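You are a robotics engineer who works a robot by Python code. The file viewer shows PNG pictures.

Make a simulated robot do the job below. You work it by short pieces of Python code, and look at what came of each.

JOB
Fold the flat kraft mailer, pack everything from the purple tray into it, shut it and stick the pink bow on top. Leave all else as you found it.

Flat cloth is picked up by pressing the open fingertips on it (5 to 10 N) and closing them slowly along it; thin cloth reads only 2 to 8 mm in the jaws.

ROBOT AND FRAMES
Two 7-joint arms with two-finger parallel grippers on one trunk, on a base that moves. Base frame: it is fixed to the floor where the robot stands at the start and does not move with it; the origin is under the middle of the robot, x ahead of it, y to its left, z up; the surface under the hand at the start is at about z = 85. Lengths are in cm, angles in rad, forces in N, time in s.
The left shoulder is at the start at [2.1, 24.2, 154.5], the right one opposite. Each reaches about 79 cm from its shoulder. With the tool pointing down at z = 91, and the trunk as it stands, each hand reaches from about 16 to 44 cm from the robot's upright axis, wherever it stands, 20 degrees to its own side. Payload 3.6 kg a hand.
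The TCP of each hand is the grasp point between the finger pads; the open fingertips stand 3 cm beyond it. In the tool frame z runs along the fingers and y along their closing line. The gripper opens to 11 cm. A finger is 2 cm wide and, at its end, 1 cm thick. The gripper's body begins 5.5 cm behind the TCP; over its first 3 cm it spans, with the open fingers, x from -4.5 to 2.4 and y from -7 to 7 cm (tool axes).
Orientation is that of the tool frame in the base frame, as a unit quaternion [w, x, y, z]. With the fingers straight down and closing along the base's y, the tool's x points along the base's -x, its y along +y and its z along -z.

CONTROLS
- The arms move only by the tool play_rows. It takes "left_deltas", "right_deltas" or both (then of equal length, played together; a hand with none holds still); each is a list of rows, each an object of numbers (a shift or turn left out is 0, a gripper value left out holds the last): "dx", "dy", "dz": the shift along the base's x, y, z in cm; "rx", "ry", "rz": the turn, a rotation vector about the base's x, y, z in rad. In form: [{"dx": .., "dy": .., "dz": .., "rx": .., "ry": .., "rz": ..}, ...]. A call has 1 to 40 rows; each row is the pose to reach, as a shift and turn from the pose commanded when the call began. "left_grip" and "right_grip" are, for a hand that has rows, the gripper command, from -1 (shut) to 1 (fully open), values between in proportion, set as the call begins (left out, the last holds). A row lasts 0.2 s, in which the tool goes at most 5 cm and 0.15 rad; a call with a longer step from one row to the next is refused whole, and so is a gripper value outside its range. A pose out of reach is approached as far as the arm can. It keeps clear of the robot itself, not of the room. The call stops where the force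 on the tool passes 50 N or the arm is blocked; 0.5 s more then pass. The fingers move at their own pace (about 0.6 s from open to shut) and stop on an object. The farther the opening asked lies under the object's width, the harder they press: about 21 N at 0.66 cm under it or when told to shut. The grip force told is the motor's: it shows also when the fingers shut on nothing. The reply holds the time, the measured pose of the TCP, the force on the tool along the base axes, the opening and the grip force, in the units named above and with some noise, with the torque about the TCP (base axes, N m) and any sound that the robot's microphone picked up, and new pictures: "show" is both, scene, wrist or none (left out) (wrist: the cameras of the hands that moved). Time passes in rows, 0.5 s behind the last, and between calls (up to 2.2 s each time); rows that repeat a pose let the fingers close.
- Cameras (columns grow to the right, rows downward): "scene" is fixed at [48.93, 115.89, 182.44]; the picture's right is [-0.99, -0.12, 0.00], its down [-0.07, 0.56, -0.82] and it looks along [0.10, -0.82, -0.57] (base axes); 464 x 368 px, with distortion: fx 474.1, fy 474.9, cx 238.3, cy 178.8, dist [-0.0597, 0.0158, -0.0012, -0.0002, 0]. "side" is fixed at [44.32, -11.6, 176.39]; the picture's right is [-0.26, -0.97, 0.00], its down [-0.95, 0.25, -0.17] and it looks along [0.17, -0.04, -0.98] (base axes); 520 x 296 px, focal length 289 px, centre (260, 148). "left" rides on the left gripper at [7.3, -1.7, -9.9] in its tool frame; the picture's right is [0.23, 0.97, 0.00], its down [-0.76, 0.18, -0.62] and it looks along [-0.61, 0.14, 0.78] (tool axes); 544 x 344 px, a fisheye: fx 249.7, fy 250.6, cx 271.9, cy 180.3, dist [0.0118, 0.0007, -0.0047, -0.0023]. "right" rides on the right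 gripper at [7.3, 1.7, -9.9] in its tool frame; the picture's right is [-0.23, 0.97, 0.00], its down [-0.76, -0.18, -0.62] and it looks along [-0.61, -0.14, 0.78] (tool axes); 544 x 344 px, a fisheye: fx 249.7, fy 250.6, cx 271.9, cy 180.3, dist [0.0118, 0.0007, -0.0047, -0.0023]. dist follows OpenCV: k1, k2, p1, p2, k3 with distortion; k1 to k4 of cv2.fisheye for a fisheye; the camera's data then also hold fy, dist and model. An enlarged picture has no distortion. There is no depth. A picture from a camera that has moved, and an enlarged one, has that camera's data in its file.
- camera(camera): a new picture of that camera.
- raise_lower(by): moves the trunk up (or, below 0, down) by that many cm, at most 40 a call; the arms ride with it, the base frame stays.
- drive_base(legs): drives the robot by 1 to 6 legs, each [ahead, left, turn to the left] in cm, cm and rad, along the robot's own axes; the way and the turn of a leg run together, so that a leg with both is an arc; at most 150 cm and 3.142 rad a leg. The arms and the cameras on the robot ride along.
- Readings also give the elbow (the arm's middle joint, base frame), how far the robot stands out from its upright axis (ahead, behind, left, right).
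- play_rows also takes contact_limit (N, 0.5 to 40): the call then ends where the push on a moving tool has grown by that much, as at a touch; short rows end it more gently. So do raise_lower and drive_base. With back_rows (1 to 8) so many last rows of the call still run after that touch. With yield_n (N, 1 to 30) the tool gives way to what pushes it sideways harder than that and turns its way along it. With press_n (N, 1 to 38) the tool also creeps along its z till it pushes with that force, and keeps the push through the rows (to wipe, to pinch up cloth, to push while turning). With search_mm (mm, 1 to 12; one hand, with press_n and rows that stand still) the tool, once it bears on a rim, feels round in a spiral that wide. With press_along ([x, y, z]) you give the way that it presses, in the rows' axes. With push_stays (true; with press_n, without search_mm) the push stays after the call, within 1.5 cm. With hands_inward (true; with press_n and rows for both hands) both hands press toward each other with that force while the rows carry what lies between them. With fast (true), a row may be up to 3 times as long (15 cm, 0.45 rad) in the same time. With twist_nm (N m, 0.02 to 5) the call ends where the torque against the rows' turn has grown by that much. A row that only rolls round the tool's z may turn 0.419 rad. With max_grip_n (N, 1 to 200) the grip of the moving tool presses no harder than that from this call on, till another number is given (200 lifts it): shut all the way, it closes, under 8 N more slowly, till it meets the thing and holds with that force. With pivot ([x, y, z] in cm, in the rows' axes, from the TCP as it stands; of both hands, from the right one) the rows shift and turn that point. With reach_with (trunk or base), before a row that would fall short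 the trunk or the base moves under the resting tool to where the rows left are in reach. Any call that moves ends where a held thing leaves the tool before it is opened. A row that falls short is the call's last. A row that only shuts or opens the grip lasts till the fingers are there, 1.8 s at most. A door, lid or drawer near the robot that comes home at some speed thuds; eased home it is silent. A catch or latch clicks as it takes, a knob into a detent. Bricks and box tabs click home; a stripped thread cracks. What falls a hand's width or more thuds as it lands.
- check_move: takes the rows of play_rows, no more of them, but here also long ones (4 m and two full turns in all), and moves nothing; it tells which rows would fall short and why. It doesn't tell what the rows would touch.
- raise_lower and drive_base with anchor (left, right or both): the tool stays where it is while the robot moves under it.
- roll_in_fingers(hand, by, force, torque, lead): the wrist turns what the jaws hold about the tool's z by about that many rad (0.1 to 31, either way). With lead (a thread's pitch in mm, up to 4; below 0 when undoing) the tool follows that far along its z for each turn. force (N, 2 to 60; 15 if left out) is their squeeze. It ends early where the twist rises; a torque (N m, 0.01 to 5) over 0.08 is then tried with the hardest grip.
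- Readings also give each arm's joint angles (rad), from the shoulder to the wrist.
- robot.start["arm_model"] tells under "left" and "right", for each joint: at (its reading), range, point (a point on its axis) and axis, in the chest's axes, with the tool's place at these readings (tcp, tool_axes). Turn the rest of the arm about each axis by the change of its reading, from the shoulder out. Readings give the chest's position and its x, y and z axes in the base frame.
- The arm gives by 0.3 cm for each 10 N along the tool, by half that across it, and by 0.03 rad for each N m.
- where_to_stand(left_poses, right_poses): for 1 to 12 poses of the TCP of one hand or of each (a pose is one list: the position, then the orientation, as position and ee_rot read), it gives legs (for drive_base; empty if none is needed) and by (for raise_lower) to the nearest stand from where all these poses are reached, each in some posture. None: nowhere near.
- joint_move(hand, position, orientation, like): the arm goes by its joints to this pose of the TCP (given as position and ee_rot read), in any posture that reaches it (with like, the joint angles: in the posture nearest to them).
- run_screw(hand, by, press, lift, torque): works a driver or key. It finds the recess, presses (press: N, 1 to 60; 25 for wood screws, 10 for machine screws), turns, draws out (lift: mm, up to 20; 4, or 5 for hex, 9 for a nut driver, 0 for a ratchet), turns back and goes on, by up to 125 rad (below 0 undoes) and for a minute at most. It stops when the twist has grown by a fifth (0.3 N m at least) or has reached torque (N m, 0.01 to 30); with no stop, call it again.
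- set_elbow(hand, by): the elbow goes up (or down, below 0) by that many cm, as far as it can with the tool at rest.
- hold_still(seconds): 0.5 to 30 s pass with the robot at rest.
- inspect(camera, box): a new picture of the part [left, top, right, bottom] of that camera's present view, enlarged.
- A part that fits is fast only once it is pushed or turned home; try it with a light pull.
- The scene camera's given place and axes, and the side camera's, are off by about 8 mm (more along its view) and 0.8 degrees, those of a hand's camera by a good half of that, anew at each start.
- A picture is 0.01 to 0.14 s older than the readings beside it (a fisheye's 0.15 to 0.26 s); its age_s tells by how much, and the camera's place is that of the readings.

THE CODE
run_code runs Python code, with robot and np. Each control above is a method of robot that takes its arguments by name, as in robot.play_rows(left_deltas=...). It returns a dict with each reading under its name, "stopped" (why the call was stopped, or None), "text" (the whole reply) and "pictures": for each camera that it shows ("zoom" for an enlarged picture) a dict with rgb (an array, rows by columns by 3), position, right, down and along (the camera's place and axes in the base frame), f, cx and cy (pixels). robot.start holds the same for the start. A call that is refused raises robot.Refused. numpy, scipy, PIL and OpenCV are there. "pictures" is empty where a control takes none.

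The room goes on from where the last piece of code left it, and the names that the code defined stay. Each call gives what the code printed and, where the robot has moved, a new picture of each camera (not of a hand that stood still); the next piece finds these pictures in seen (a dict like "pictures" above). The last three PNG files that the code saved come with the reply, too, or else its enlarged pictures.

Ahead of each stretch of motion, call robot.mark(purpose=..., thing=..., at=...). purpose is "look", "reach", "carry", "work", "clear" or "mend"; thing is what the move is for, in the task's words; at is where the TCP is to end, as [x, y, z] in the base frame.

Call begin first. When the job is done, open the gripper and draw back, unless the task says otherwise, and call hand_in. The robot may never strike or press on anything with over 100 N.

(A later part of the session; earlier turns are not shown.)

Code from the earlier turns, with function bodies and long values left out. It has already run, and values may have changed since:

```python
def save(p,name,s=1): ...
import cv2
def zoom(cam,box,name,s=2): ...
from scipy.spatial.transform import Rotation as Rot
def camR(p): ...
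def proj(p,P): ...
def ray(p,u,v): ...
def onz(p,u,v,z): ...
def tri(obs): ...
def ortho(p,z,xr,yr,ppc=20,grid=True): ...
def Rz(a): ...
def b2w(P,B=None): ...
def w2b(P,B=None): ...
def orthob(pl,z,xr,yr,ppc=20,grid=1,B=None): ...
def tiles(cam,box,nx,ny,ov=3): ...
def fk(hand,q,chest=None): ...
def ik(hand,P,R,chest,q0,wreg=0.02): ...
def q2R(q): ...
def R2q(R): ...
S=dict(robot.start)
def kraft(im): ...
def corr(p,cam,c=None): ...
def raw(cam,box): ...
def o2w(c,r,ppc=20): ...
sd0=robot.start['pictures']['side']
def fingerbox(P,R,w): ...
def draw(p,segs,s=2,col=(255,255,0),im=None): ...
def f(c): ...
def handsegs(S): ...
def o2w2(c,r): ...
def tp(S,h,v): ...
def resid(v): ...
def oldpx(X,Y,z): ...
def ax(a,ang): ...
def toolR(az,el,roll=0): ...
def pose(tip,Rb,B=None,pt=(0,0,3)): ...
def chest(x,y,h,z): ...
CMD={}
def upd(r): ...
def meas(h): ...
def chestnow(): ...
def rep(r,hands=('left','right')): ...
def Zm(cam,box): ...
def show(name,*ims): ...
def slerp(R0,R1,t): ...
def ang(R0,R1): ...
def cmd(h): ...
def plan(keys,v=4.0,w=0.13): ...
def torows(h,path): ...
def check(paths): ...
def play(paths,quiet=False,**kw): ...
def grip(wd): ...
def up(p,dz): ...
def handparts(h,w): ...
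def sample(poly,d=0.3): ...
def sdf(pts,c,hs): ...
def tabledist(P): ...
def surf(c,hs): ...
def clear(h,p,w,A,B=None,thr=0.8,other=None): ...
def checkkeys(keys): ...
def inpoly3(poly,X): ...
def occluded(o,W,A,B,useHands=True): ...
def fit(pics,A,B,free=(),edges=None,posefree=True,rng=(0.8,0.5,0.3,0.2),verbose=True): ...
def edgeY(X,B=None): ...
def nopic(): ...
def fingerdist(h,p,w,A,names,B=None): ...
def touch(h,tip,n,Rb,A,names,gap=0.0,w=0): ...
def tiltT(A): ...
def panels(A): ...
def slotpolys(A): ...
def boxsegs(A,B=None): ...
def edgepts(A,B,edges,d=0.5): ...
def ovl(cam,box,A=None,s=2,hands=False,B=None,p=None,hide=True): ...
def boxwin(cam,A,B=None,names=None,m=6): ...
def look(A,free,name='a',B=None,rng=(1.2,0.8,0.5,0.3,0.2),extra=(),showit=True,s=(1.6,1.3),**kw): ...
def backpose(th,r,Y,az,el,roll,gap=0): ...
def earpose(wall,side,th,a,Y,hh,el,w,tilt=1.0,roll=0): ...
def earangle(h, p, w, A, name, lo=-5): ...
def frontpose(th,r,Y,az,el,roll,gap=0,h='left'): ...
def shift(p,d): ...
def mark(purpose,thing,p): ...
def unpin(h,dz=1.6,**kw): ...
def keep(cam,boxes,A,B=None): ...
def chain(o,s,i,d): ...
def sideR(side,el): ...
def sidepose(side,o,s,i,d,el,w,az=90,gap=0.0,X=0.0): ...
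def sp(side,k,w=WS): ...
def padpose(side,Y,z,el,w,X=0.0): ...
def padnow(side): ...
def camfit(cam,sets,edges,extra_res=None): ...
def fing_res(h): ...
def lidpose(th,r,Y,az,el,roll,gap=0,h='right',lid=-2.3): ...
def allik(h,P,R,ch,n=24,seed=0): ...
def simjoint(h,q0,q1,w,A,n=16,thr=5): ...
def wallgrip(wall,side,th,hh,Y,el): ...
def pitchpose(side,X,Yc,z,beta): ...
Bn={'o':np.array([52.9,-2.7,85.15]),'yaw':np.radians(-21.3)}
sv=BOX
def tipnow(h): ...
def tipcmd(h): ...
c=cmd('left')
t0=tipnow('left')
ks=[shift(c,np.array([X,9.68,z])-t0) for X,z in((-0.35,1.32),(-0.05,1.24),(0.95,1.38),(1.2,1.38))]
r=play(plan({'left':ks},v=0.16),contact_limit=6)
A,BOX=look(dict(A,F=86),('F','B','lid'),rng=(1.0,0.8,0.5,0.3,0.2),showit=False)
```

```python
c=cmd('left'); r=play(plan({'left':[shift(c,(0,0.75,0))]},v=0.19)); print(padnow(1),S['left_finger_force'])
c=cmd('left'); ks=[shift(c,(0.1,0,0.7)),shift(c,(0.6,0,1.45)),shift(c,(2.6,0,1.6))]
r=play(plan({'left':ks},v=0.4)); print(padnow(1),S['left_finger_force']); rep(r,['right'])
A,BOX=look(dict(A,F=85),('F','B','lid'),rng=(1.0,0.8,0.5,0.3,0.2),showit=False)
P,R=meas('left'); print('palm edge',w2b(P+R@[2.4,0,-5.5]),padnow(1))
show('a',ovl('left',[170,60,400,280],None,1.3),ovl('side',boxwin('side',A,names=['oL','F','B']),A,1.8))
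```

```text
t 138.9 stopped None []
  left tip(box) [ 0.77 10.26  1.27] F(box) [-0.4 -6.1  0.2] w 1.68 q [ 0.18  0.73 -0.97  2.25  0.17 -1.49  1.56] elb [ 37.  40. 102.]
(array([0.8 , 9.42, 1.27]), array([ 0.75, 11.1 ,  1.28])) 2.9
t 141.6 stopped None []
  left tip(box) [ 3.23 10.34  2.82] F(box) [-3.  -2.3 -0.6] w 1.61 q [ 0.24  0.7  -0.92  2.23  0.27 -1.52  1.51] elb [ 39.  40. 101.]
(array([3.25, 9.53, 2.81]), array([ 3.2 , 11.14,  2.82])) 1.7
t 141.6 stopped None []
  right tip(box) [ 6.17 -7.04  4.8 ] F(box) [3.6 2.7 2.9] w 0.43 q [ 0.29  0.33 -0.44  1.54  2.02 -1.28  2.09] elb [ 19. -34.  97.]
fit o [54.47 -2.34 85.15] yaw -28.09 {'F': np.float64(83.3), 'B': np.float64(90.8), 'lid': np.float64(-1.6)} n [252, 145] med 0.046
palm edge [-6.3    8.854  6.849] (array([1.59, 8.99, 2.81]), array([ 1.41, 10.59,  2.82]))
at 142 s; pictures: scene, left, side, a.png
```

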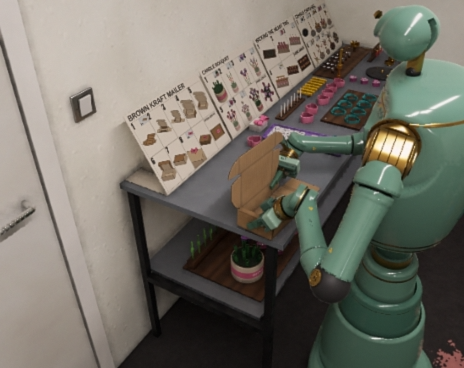

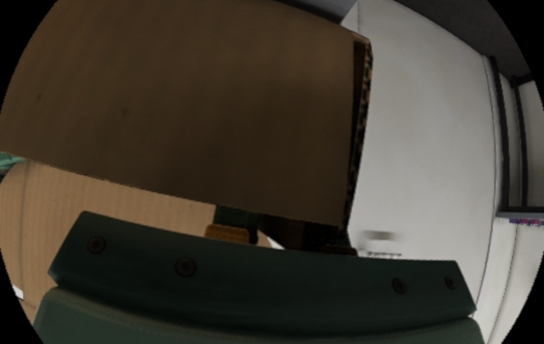

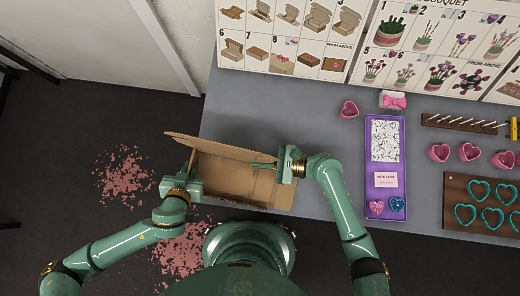

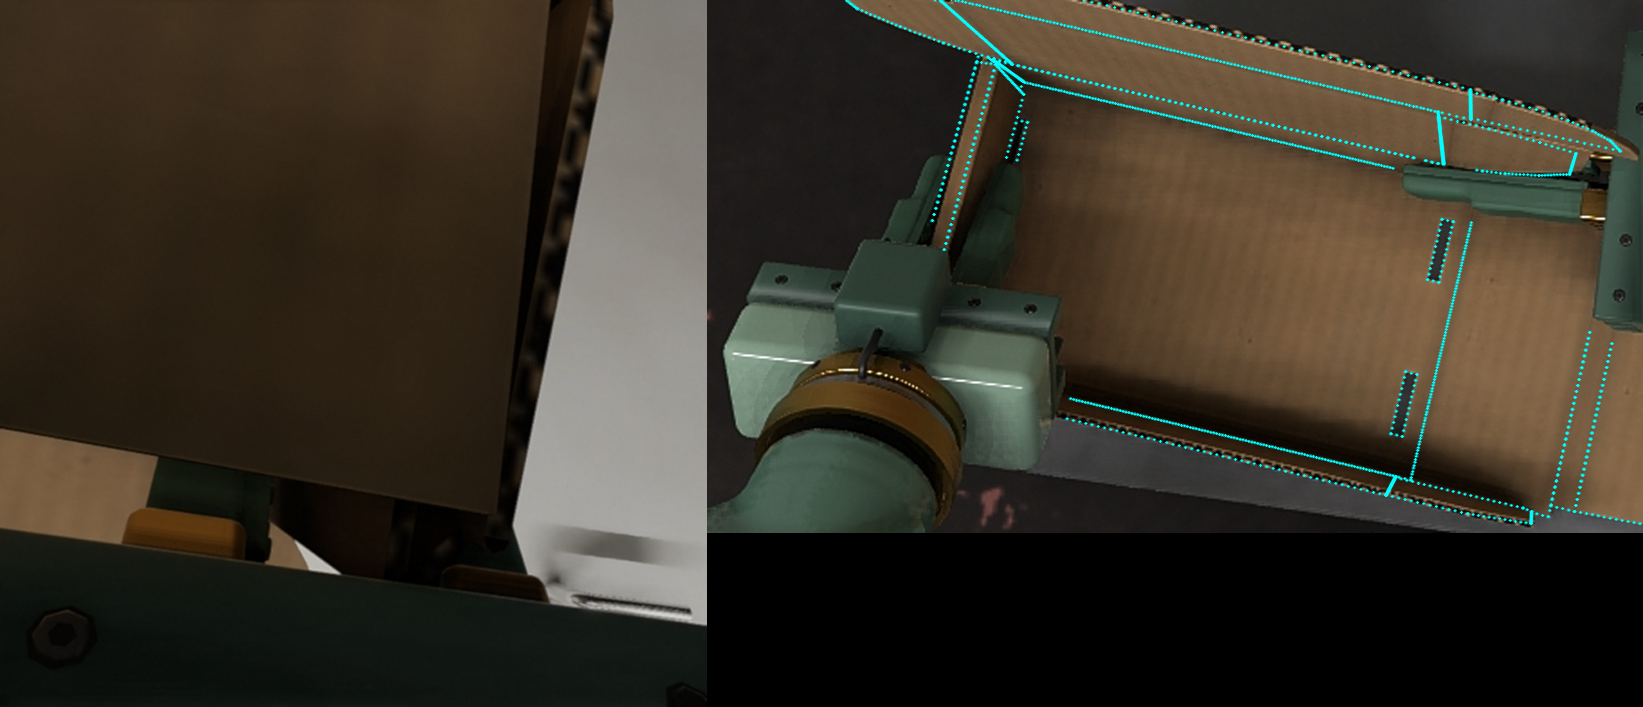

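```python
print(tipnow('left'),tipcmd('left'))
off=tipcmd('left')-tipnow('left')
p=pitchpose(1,2.2+off[0],9.95+off[1],2.75,42)
r=play(plan({'left':[p]},v=0.3,w=0.04)); print(padnow(1),S['left_finger_force']); rep(r,['right'])
A,BOX=look(dict(A,F=83),('F','B','lid'),rng=(1.0,0.8,0.5,0.3,0.2),showit=False)
P,R=meas('left'); print('palm edge',w2b(P+R@[2.4,0,-5.5]),padnow(1))
show('a',ovl('left',[170,60,400,280],None,1.3),ovl('scene',boxwin('scene',A,names=['oL','F']),None,1.8))
```

```text
[1.502 9.793 2.817] [1.5   9.733 3.036]
t 142.8 stopped None []
  left tip(box) [2.27 9.94 2.7 ] F(box) [-1.3 -4.6  0.1] w 1.67 q [ 0.34  0.76 -0.94  2.21  0.45 -1.45  1.39] elb [ 41.  41. 103.]
(array([2.27, 9.11, 2.7 ]), array([ 2.27, 10.78,  2.71])) 2.1
t 142.8 stopped None []
  right tip(box) [ 5.89 -7.26  4.8 ] F(box) [3.4 3.8 3.3] w 0.48 q [ 0.29  0.33 -0.45  1.53  2.02 -1.29  2.09] elb [ 19. -33.  98.]
fit o [54.54 -2.34 85.15] yaw -28.36 {'F': np.float64(82.0), 'B': np.float64(91.3), 'lid': np.float64(-2.0)} n [249, 142] med 0.043
palm edge [-5.362  9.857  7.334] (array([2.16, 9.08, 2.7 ]), array([ 2.15, 10.75,  2.71]))
at 143 s; pictures: scene, left, side, a.png
```

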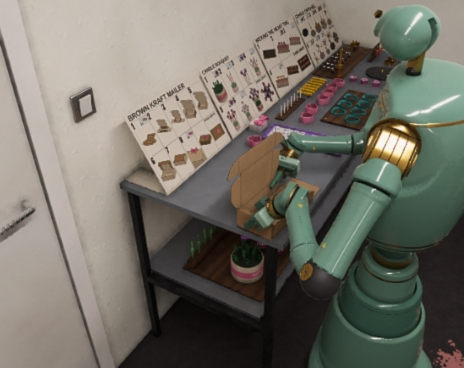

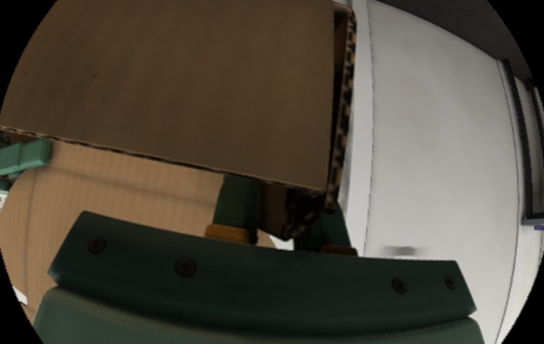

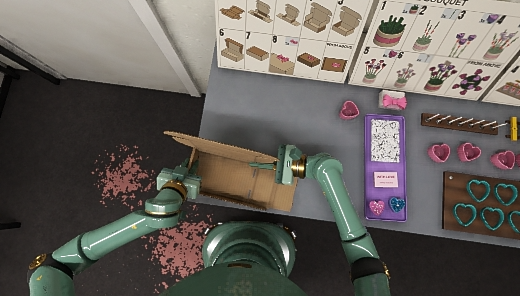

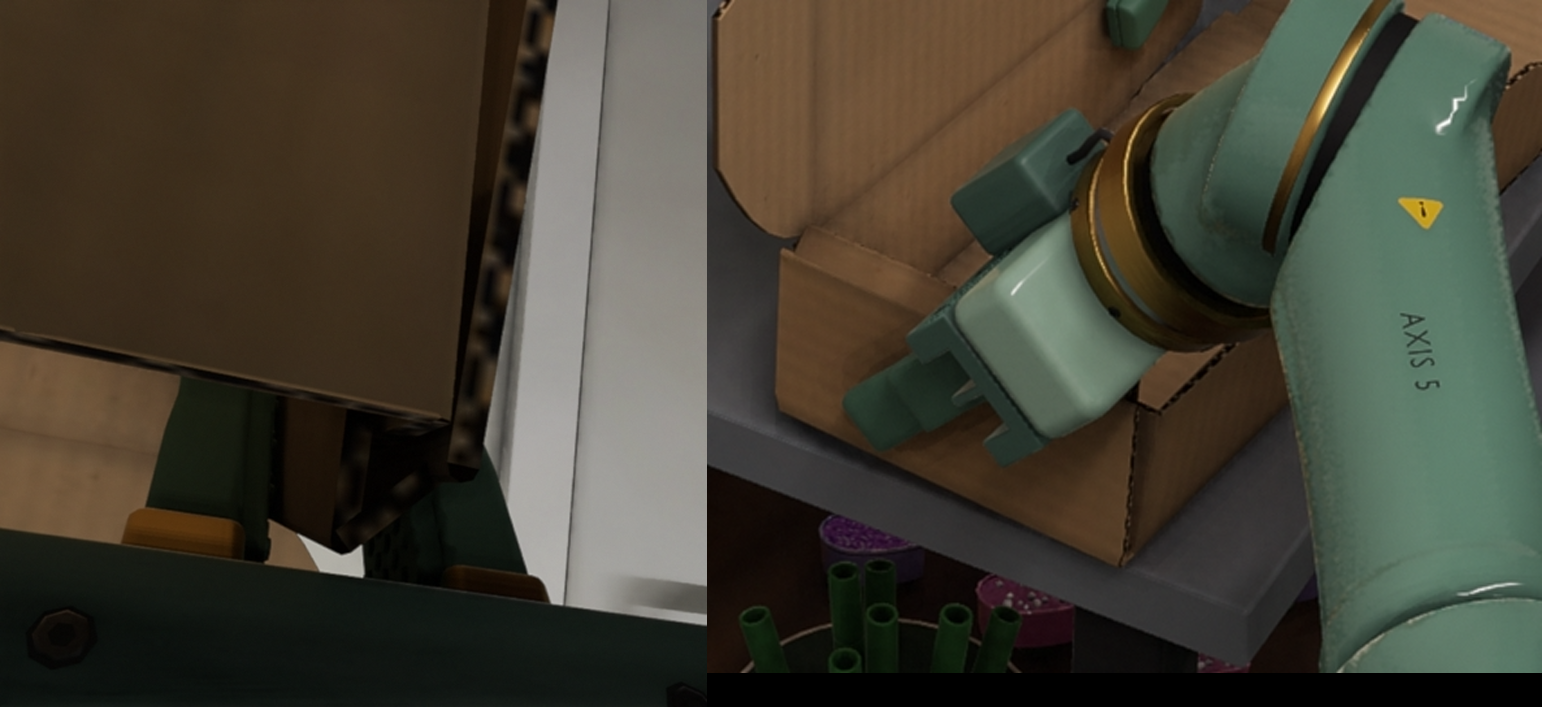

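```python
c=cmd('left'); r=play(plan({'left':[shift(c,(0,0,-2.2))]},v=0.2),contact_limit=28); print(padnow(1),S['left_finger_force']); rep(r,['right'])
A,BOX=look(dict(A,F=83),('F','B','lid'),rng=(1.0,0.8,0.5,0.3,0.2),showit=False)
P,R=meas('left'); print('palm edge',w2b(P+R@[2.4,0,-5.5]),padnow(1))
show('a',ovl('left',[170,60,400,280],None,1.3),ovl('side',boxwin('side',A,names=['oL','iL']),None,1.8))
```

```text
t 145.3 stopped None []
  left tip(box) [2.14 9.87 1.05] F(box) [-0.9 -3.6 18.9] w 1.55 q [ 0.33  0.74 -0.95  2.16  0.44 -1.42  1.38] elb [ 41.  40. 103.]
(array([2.14, 9.09, 1.05]), array([ 2.13, 10.64,  1.06])) 0.7
t 145.3 stopped None []
  right tip(box) [ 5.8  -7.2   4.74] F(box) [2.6 6.7 2.7] w 0.42 q [ 0.29  0.32 -0.45  1.53  2.01 -1.28  2.1 ] elb [ 19. -33.  98.]
fit o [54.42 -2.34 85.15] yaw -27.91 {'F': np.float64(81.0), 'B': np.float64(93.0), 'lid': np.float64(-3.3)} n [259, 194] med 0.042
palm edge [-5.119  9.883  5.826] (array([2.31, 9.13, 1.05]), array([ 2.31, 10.68,  1.06]))
at 147 s; pictures: scene, left, side, a.png
```

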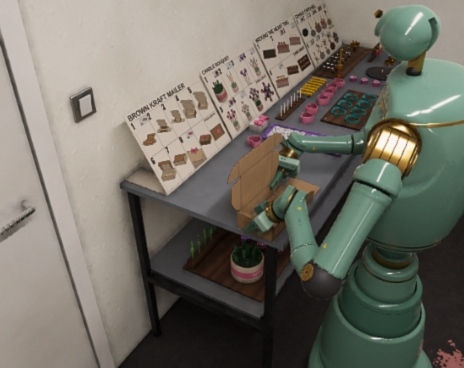

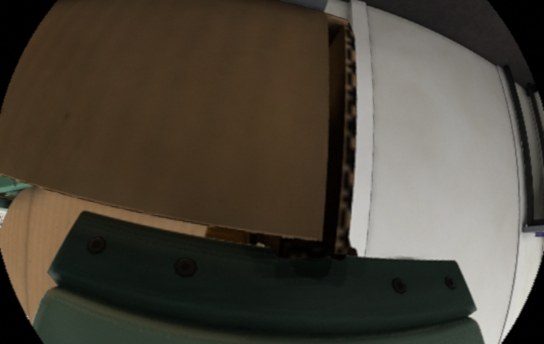

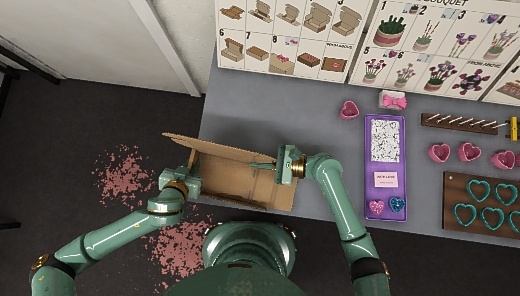

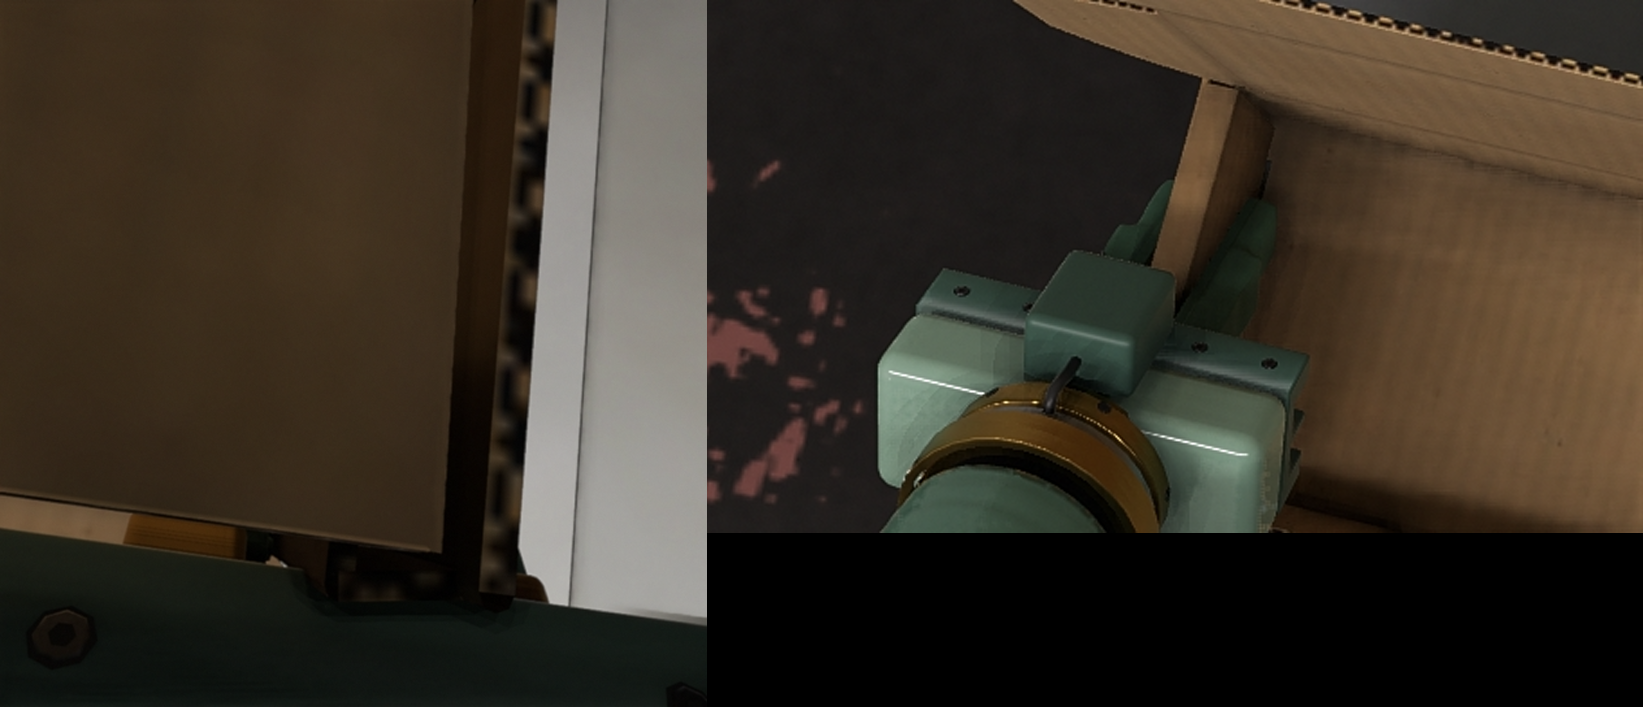

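```python
print(r['text'])
u=proj(corr(sd0,'side'),b2w([4,9,1.5])); pD=Zm('side',[u[0]-14,u[1]-9,u[0]+14,u[1]+9])
prr=corr(robot.camera(camera='right')['pictures']['right'],'right'); u=proj(prr,b2w([-3,9,1.5])); print(u)
show('a',ovl(0,0,None,1.6,p=pD),ovl('right',[u[0]-35,u[1]-35,u[0]+35,u[1]+35],None,1.3))
```

```text
time_s: 145.3
left_position: [59.34, 6.25, 88.45]
left_ee_rot: [0.345, 0.228, 0.907, -0.082]
left_contact_force: [-2.5, -2.7, 18.9]
left_torque: [0.3, 0.88, 0.06]
left_grip_width: 1.55
left_finger_force: 0.7
left_joint angles: [0.328, 0.745, -0.951, 2.164, 0.44, -1.419, 1.375]
left_elbow: [40.65, 40.08, 103.07]
right_position: [55.13, -14.12, 90.64]
right_ee_rot: [-0.345, 0.659, 0.437, 0.506]
right_contact_force: [5.5, 4.7, 2.7]
right_torque: [-0.25, -0.05, -0.59]
right_grip_width: 0.42
right_finger_force: 20.6
right_joint angles: [0.293, 0.325, -0.452, 1.534, 2.014, -1.285, 2.096]
right_elbow: [19.3, -33.43, 97.66]
left joints allow a turn about the tool's z of: [5.585, -2.618]
trunk travel left (down, up): [-37.9, 38.4]
robot x, y, heading: [15.87, 1.97, -0.296]
stands out: [47.4, 31.7, 51.0, 40.1]
chest position: [18.81, 1.07, 126.68]
chest axes: [[0.9528, -0.2914, -0.0851], [0.2925, 0.9563, 0.0001], [0.0814, -0.025, 0.9964]]
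[209.676  79.856]
at 147 s; pictures: a.png
```

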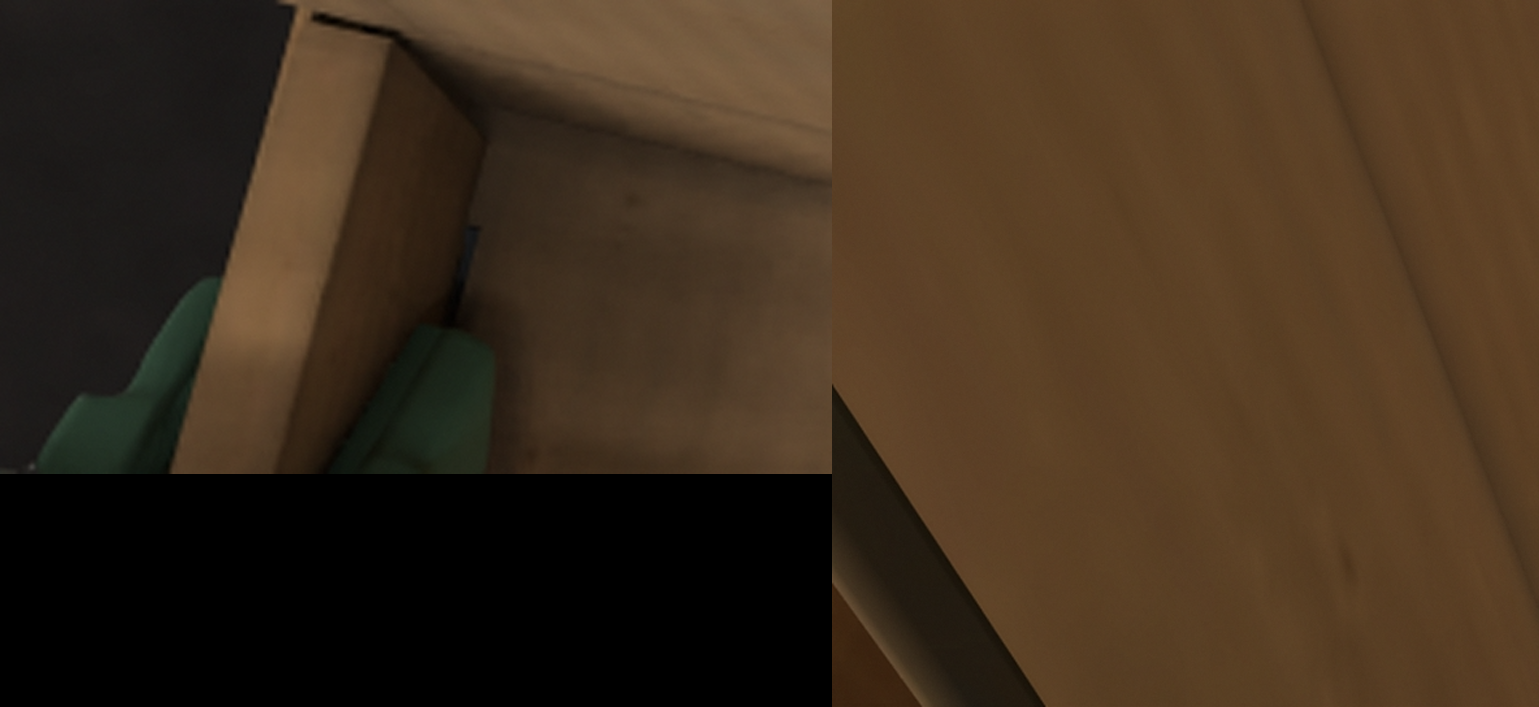

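```python
c=cmd('left'); r=play({'left':[shift(c,(0,-0.1,-0.1))]*3},left_grip=grip(2.4)); print(padnow(1),S['left_finger_force']); rep(r,['right'])
print([l for l in r['text'].split('\n')[20:]])
u=proj(corr(sd0,'side'),b2w([4,9,1.5])); pD=Zm('side',[u[0]-14,u[1]-9,u[0]+14,u[1]+9])
show('a',ovl(0,0,None,1.6,p=pD),ovl('left',[230,170,370,280],None,1.3))
```

```text
t 147.4 stopped None []
  left tip(box) [ 2.36 10.07  0.94] F(box) [-1.8 -2.  17.1] w 2.4 q [ 0.33  0.74 -0.95  2.16  0.44 -1.42  1.37] elb [ 41.  40. 103.]
(array([2.36, 8.87, 0.94]), array([ 2.36, 11.27,  0.95])) 0.0
t 147.4 stopped None []
  right tip(box) [ 5.84 -7.19  4.74] F(box) [2.8 5.7 2.2] w 0.42 q [ 0.29  0.32 -0.45  1.53  2.02 -1.28  2.1 ] elb [ 19. -33.  98.]
['trunk travel left (down, up): [-37.9, 38.4]', 'robot x, y, heading: [15.87, 1.97, -0.296]', 'stands out: [47.4, 31.7, 51.0, 40.1]', 'chest position: [18.82, 1.09, 126.67]', 'chest axes: [[0.9528, -0.2914, -0.0852], [0.2924, 0.9563, 0.0], [0.0815, -0.0249, 0.9964]]']
at 147 s; pictures: scene, left, side, a.png
```

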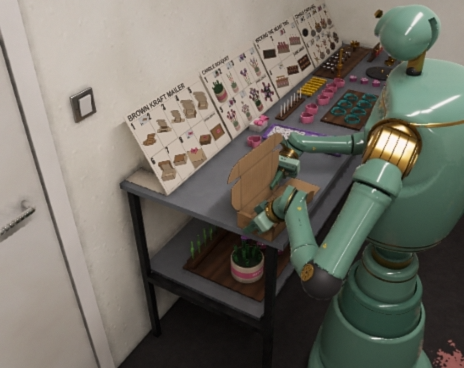

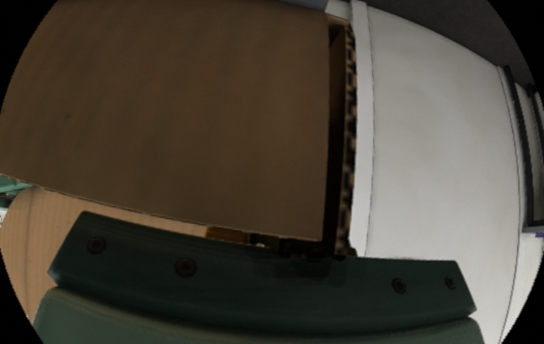

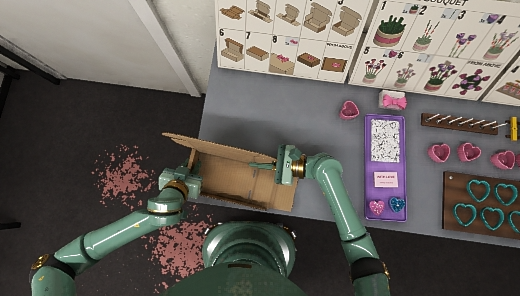

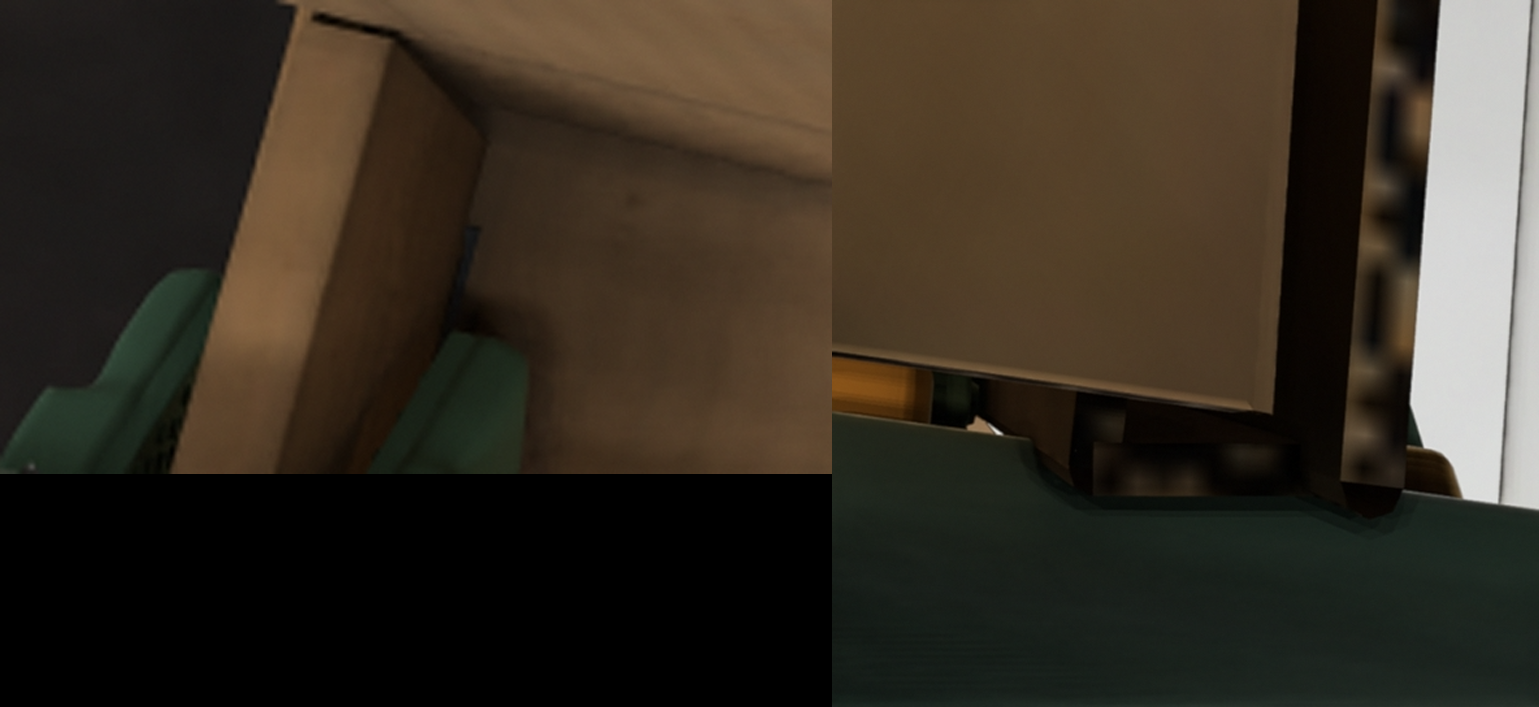

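```python
def rotabout(p,pt,axis,deg):
    Rw=Rot.from_rotvec(Rz(BOX['yaw'])@np.array(axis,float)*np.radians(deg)).as_matrix(); c=p[0]+p[1]@np.array(pt,float)
    return (c+Rw@(p[0]-c),Rw@p[1])
print(np.array(S['left_torque'])@Rz(BOX['yaw']))
c=cmd('left'); k1=rotabout(c,(2.2,0,-5.5),(0,1,0),-5); k2=shift(k1,(0,-0.15,-0.55))
r=play(plan({'left':[k1,k2]},v=0.18,w=0.03)); print(padnow(1),np.array(S['left_torque'])@Rz(BOX['yaw'])); rep(r,['right'])
print([l for l in r['text'].split('\n') if not l.startswith(('left','right','chest','robot','stands','trunk'))])
A,BOX=look(dict(A,F=82),('F','B','lid'),rng=(0.8,0.5,0.3,0.2),showit=False)
u=proj(corr(sd0,'side'),b2w([4,9,1.5])); pD=Zm('side',[u[0]-14,u[1]-9,u[0]+14,u[1]+9])
show('a',ovl(0,0,None,1.6,p=pD),ovl('left',[230,170,370,280],None,1.3))
```

```text
[-0.067  0.938  0.05 ]
   [cmd reset to measured] left [0.11 0.03 1.04]
t 149.1 stopped None []
  left tip(box) [2.69 9.75 1.54] F(box) [ 1.  -0.2 30.4] w 2.4 q [ 0.3   0.74 -0.96  2.16  0.32 -1.35  1.38] elb [ 40.  40. 103.]
(array([2.69, 8.55, 1.53]), array([ 2.69, 10.95,  1.55])) [-0.099  1.724  0.04 ]
t 149.1 stopped None []
  right tip(box) [ 5.88 -7.24  4.77] F(box) [1.9 5.5 2.6] w 0.42 q [ 0.29  0.32 -0.45  1.53  2.02 -1.29  2.09] elb [ 19. -33.  98.]
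['time_s: 149.1']
fit o [54.38 -2.35 85.15] yaw -28.06 {'F': np.float64(82.1), 'B': np.float64(92.6), 'lid': np.float64(-2.9)} n [256, 197] med 0.039
at 149 s; pictures: scene, left, side, a.png
```

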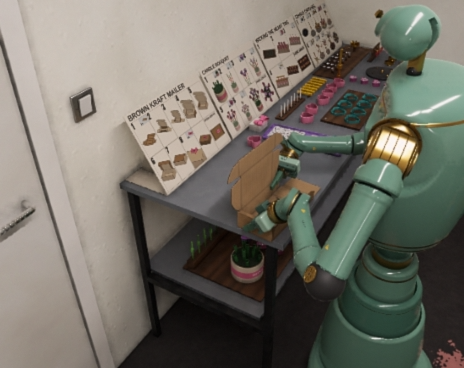

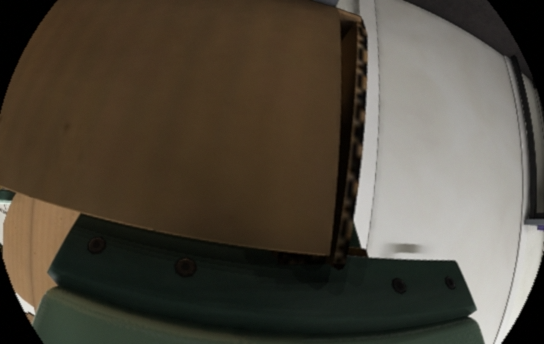

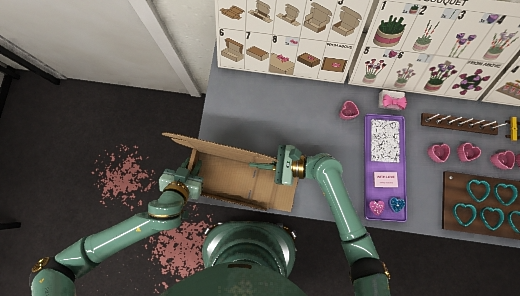

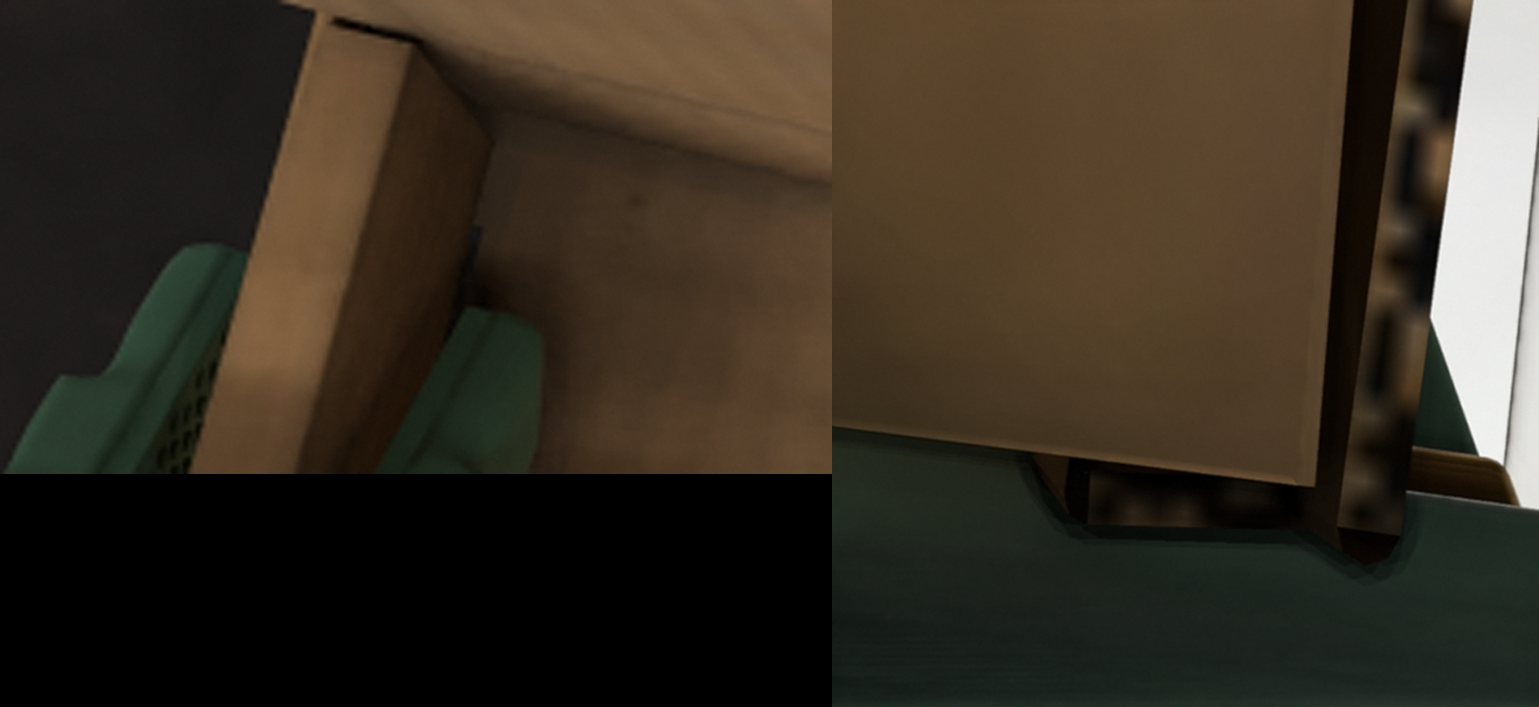

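```python
KNOWN=('left','right','chest','robot x','stands','trunk','time_s')
def extra(t): return [l for l in t.split('\n') if l.strip() and not l.startswith(KNOWN)]
def raw(cam,box):
    r_=robot.inspect(camera=cam,box=[int(v) for v in box]); e=[l for l in extra(r_['text']) if any(w in l.lower() for w in('sound','click','thud','hear'))]
    if e: print('INSPECT:',e)
    return r_['pictures']['zoom']
print(robot.inspect(camera='side',box=[100,100,200,200])['text'][:400])
c=cmd('left'); r=play(plan({'left':[shift(c,(0,0.05,1.9))]},v=0.38)); CMD['left']=meas('left'); print(padnow(1),extra(r['text'])); rep(r,['right'])
A,BOX=look(dict(A,F=82),('F','B','lid'),rng=(0.8,0.5,0.3,0.2),showit=False)
u=proj(corr(sd0,'side'),b2w([4,9,1.5])); pD=Zm('side',[u[0]-14,u[1]-9,u[0]+14,u[1]+9])
show('a',ovl(0,0,None,1.6,p=pD),ovl('left',[230,150,370,260],None,1.3))
```

```text
2.96 times; it has an f, cx and cy of its own
   [cmd reset to measured] left [-0.02 -0.03 -1.07]
t 150.6 stopped None []
  left tip(box) [2.76 9.81 2.43] F(box) [-1.  -2.4 -0.6] w 2.46 q [ 0.29  0.75 -0.95  2.19  0.29 -1.36  1.39] elb [ 40.  40. 103.]
(array([2.76, 8.58, 2.42]), array([ 2.75, 11.04,  2.45])) []
t 150.6 stopped None []
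  right tip(box) [ 5.92 -7.32  4.75] F(box) [2.2 3.2 2.7] w 0.31 q [ 0.29  0.33 -0.45  1.53  2.03 -1.29  2.09] elb [ 19. -33.  98.]
fit o [53.61 -2.53 85.15] yaw -24.10 {'F': np.float64(85.8), 'B': np.float64(92.2), 'lid': np.float64(-3.8)} n [260, 191] med 0.034
at 151 s; pictures: scene, left, side, a.png
```

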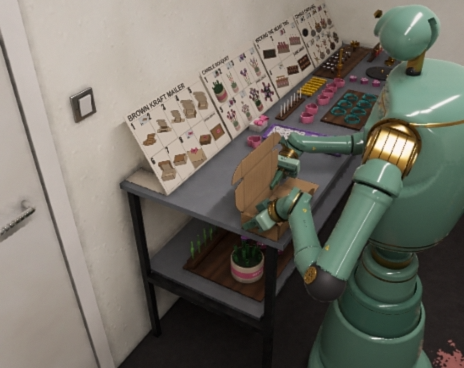

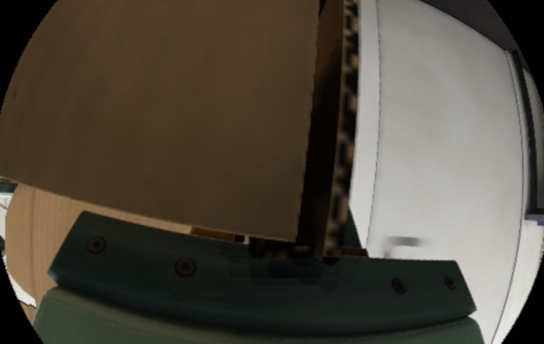

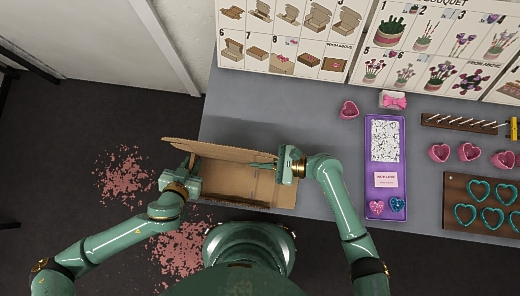

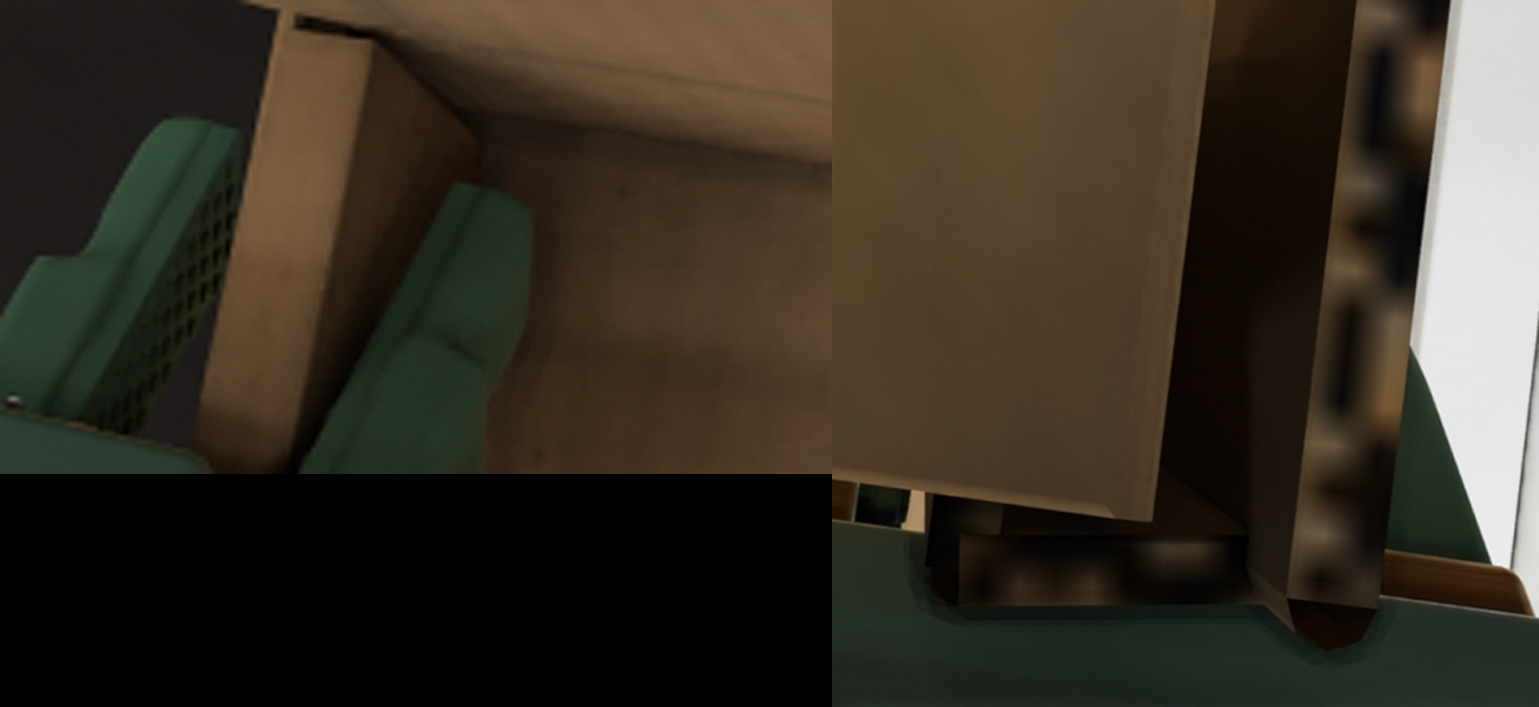

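```python
A.update(oL=90,sL=85,iL=95)
ims={c:robot.camera(camera=c)['pictures'][c] for c in ('scene','side','left','right')}
u=lambda p,s:cv2.resize(p['rgb'],None,fx=s,fy=s,interpolation=cv2.INTER_CUBIC)
show('a',u(ims['scene'],1.6),u(ims['side'],1.8))
show('b',u(ims['left'],1.5),u(ims['right'],1.5))
show('c',ovl('side',boxwin('side',A),A,1.6),ovl('scene',boxwin('scene',A),A,1.3))
```

```text
at 151 s; pictures: a.png, b.png, c.png
```

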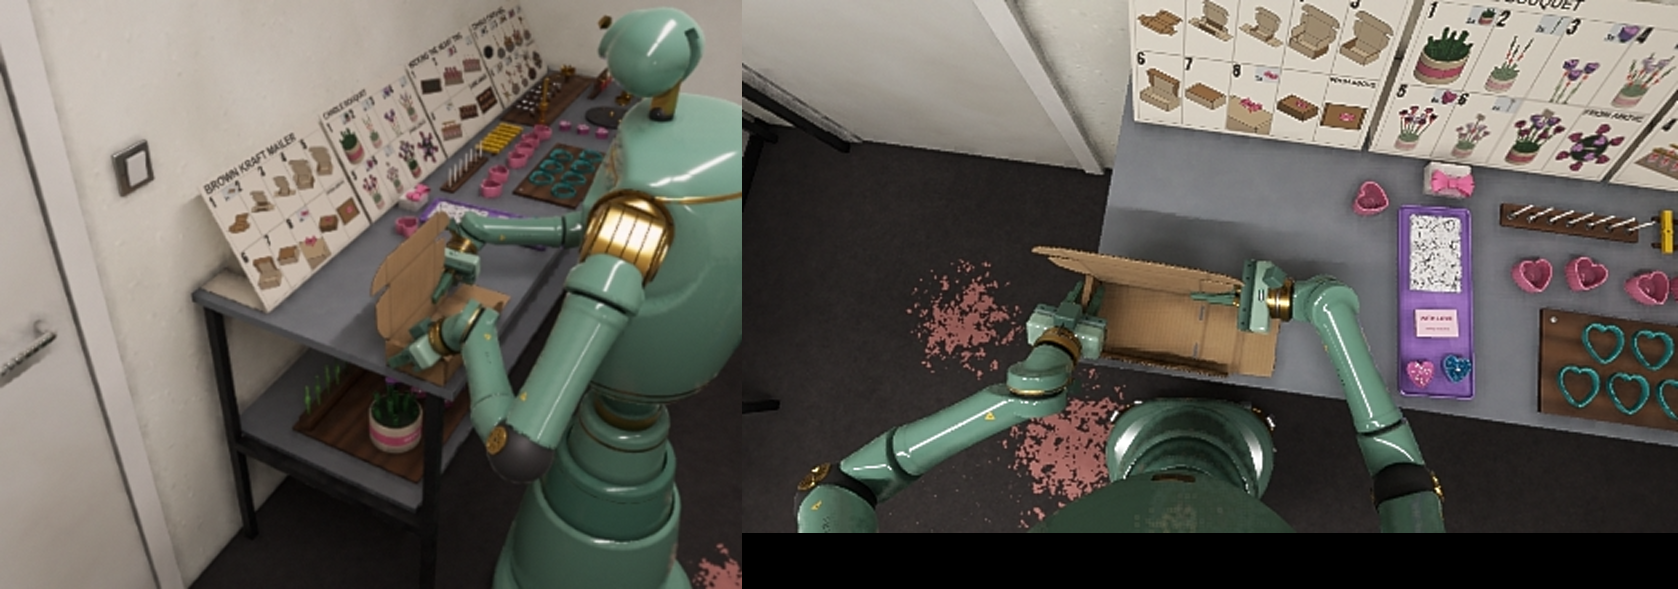

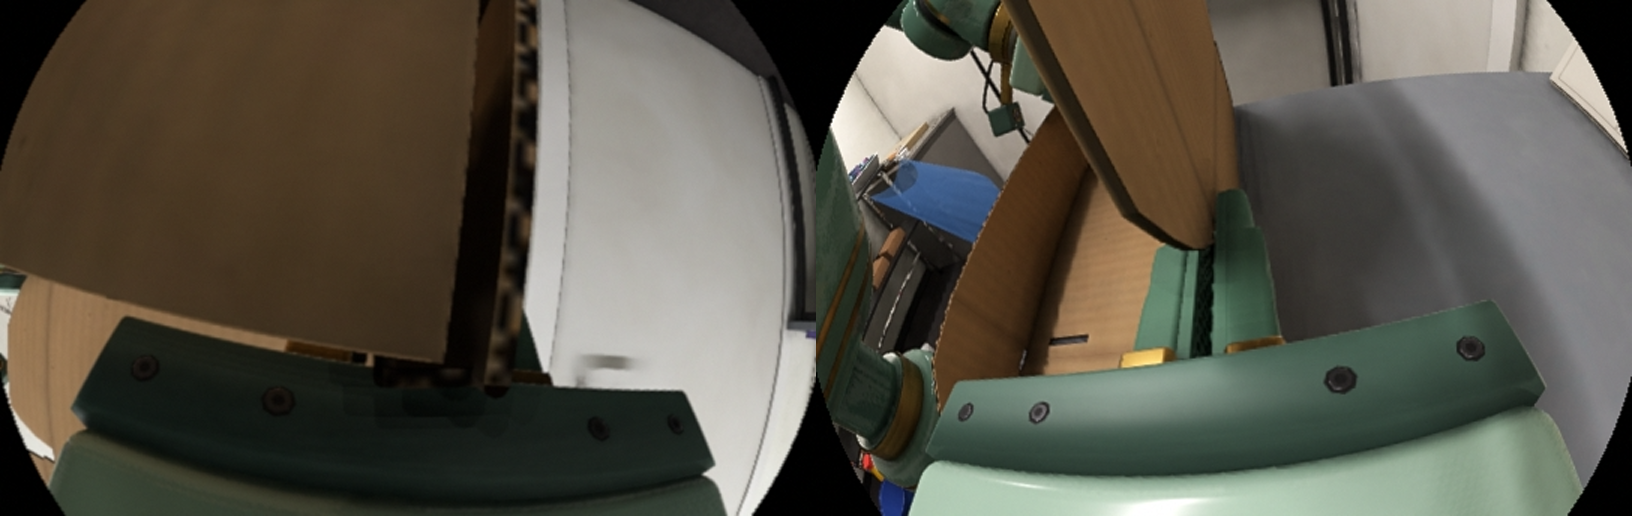

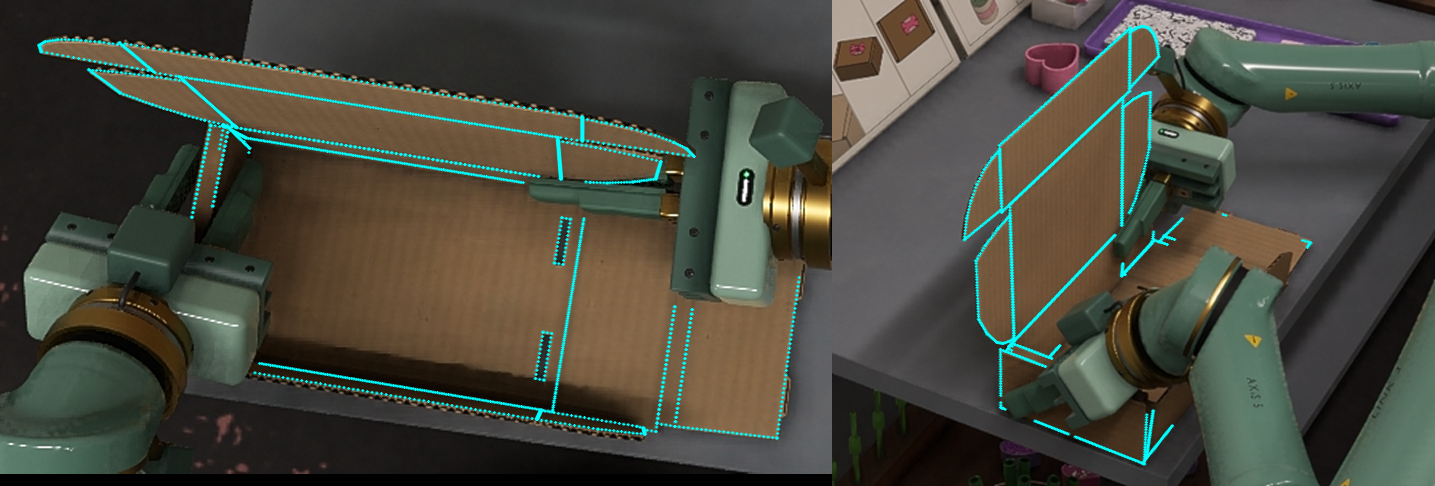

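```python
P,R=meas('left'); Rb=Rz(BOX['yaw']).T@R
print('tip',tipnow('left').round(2),'z axis',Rb[:,2].round(3),'y',Rb[:,1].round(3),'beta',np.degrees(np.arctan2(Rb[0,2],-Rb[2,2])))
pL=pitchpose(1,3.6,9.67,2.45,47)
print(clear('left',pL,4.4,A,thr=1.2))
print(clear('left',meas('left'),2.46,A,thr=1.2))
```

```text
tip [ 4.06 10.08  2.43] z axis [ 0.733 -0.04  -0.679] y [0.066 0.998 0.012] beta 47.16292871636603
body/iL 0.24 body/sL 0.24 body/oL 0.32 body/eFL 0.54
fin/iL -0.13 fin/sL -0.13 brk/iL 0.06 brk/sL 0.06 tip/iL 0.07 body/sL 0.20 body/iL 0.20 body/oL 0.27 fin/eBL 0.35 tip/eBL 0.42 body/eFL 0.49 fin/eFL 0.51 brk/oL 0.77 brk/eFL 0.82 fin/oL 0.87 tip/oL 0.98
at 151 s; pictures: none, as the robot has not moved
```

```python
pL=pitchpose(1,3.8,9.67,2.4,47)
print(clear('left',pL,4.2,A,thr=0.6))
mark('work','kraft mailer: check that the left side wall is locked',pL)
r=play(plan({'left':[pL,pL,pL]},v=1.0),left_grip=grip(4.2)); print(extra(r['text']))
A,BOX=look(A,('F','B','lid','oL','sL','iL'),name='a')
pz=Zm('side',[160,150,215,200]); ps=Zm('scene',[225,185,300,245])
show('b',ovl(0,0,None,1.5,p=pz),ovl(0,0,A,1.5,p=pz))
show('c',ovl(0,0,None,1.5,p=ps),ovl('left',[200,0,400,300],None,1.5))
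```

```text
body/sL 0.18 body/iL 0.18 body/oL 0.29 body/eFL 0.51
t 151.3 stopped None []
  left tip(box) [3.97 9.65 2.2 ] F(box) [ 0.9 -0.8  0.8] w 4.15 q [ 0.27  0.7  -0.95  2.19  0.27 -1.44  1.46] elb [ 39.  39. 102.]
[]
fit o [52.98 -2.59 85.15] yaw -21.44 {'F': np.float64(84.9), 'B': np.float64(91.5), 'lid': np.float64(-3.0), 'oL': np.float64(85.1), 'sL': np.float64(81.5), 'iL': np.float64(74.4)} n [258, 186] med 0.033
at 151 s; pictures: scene, left, side, a.png, b.png, c.png
```

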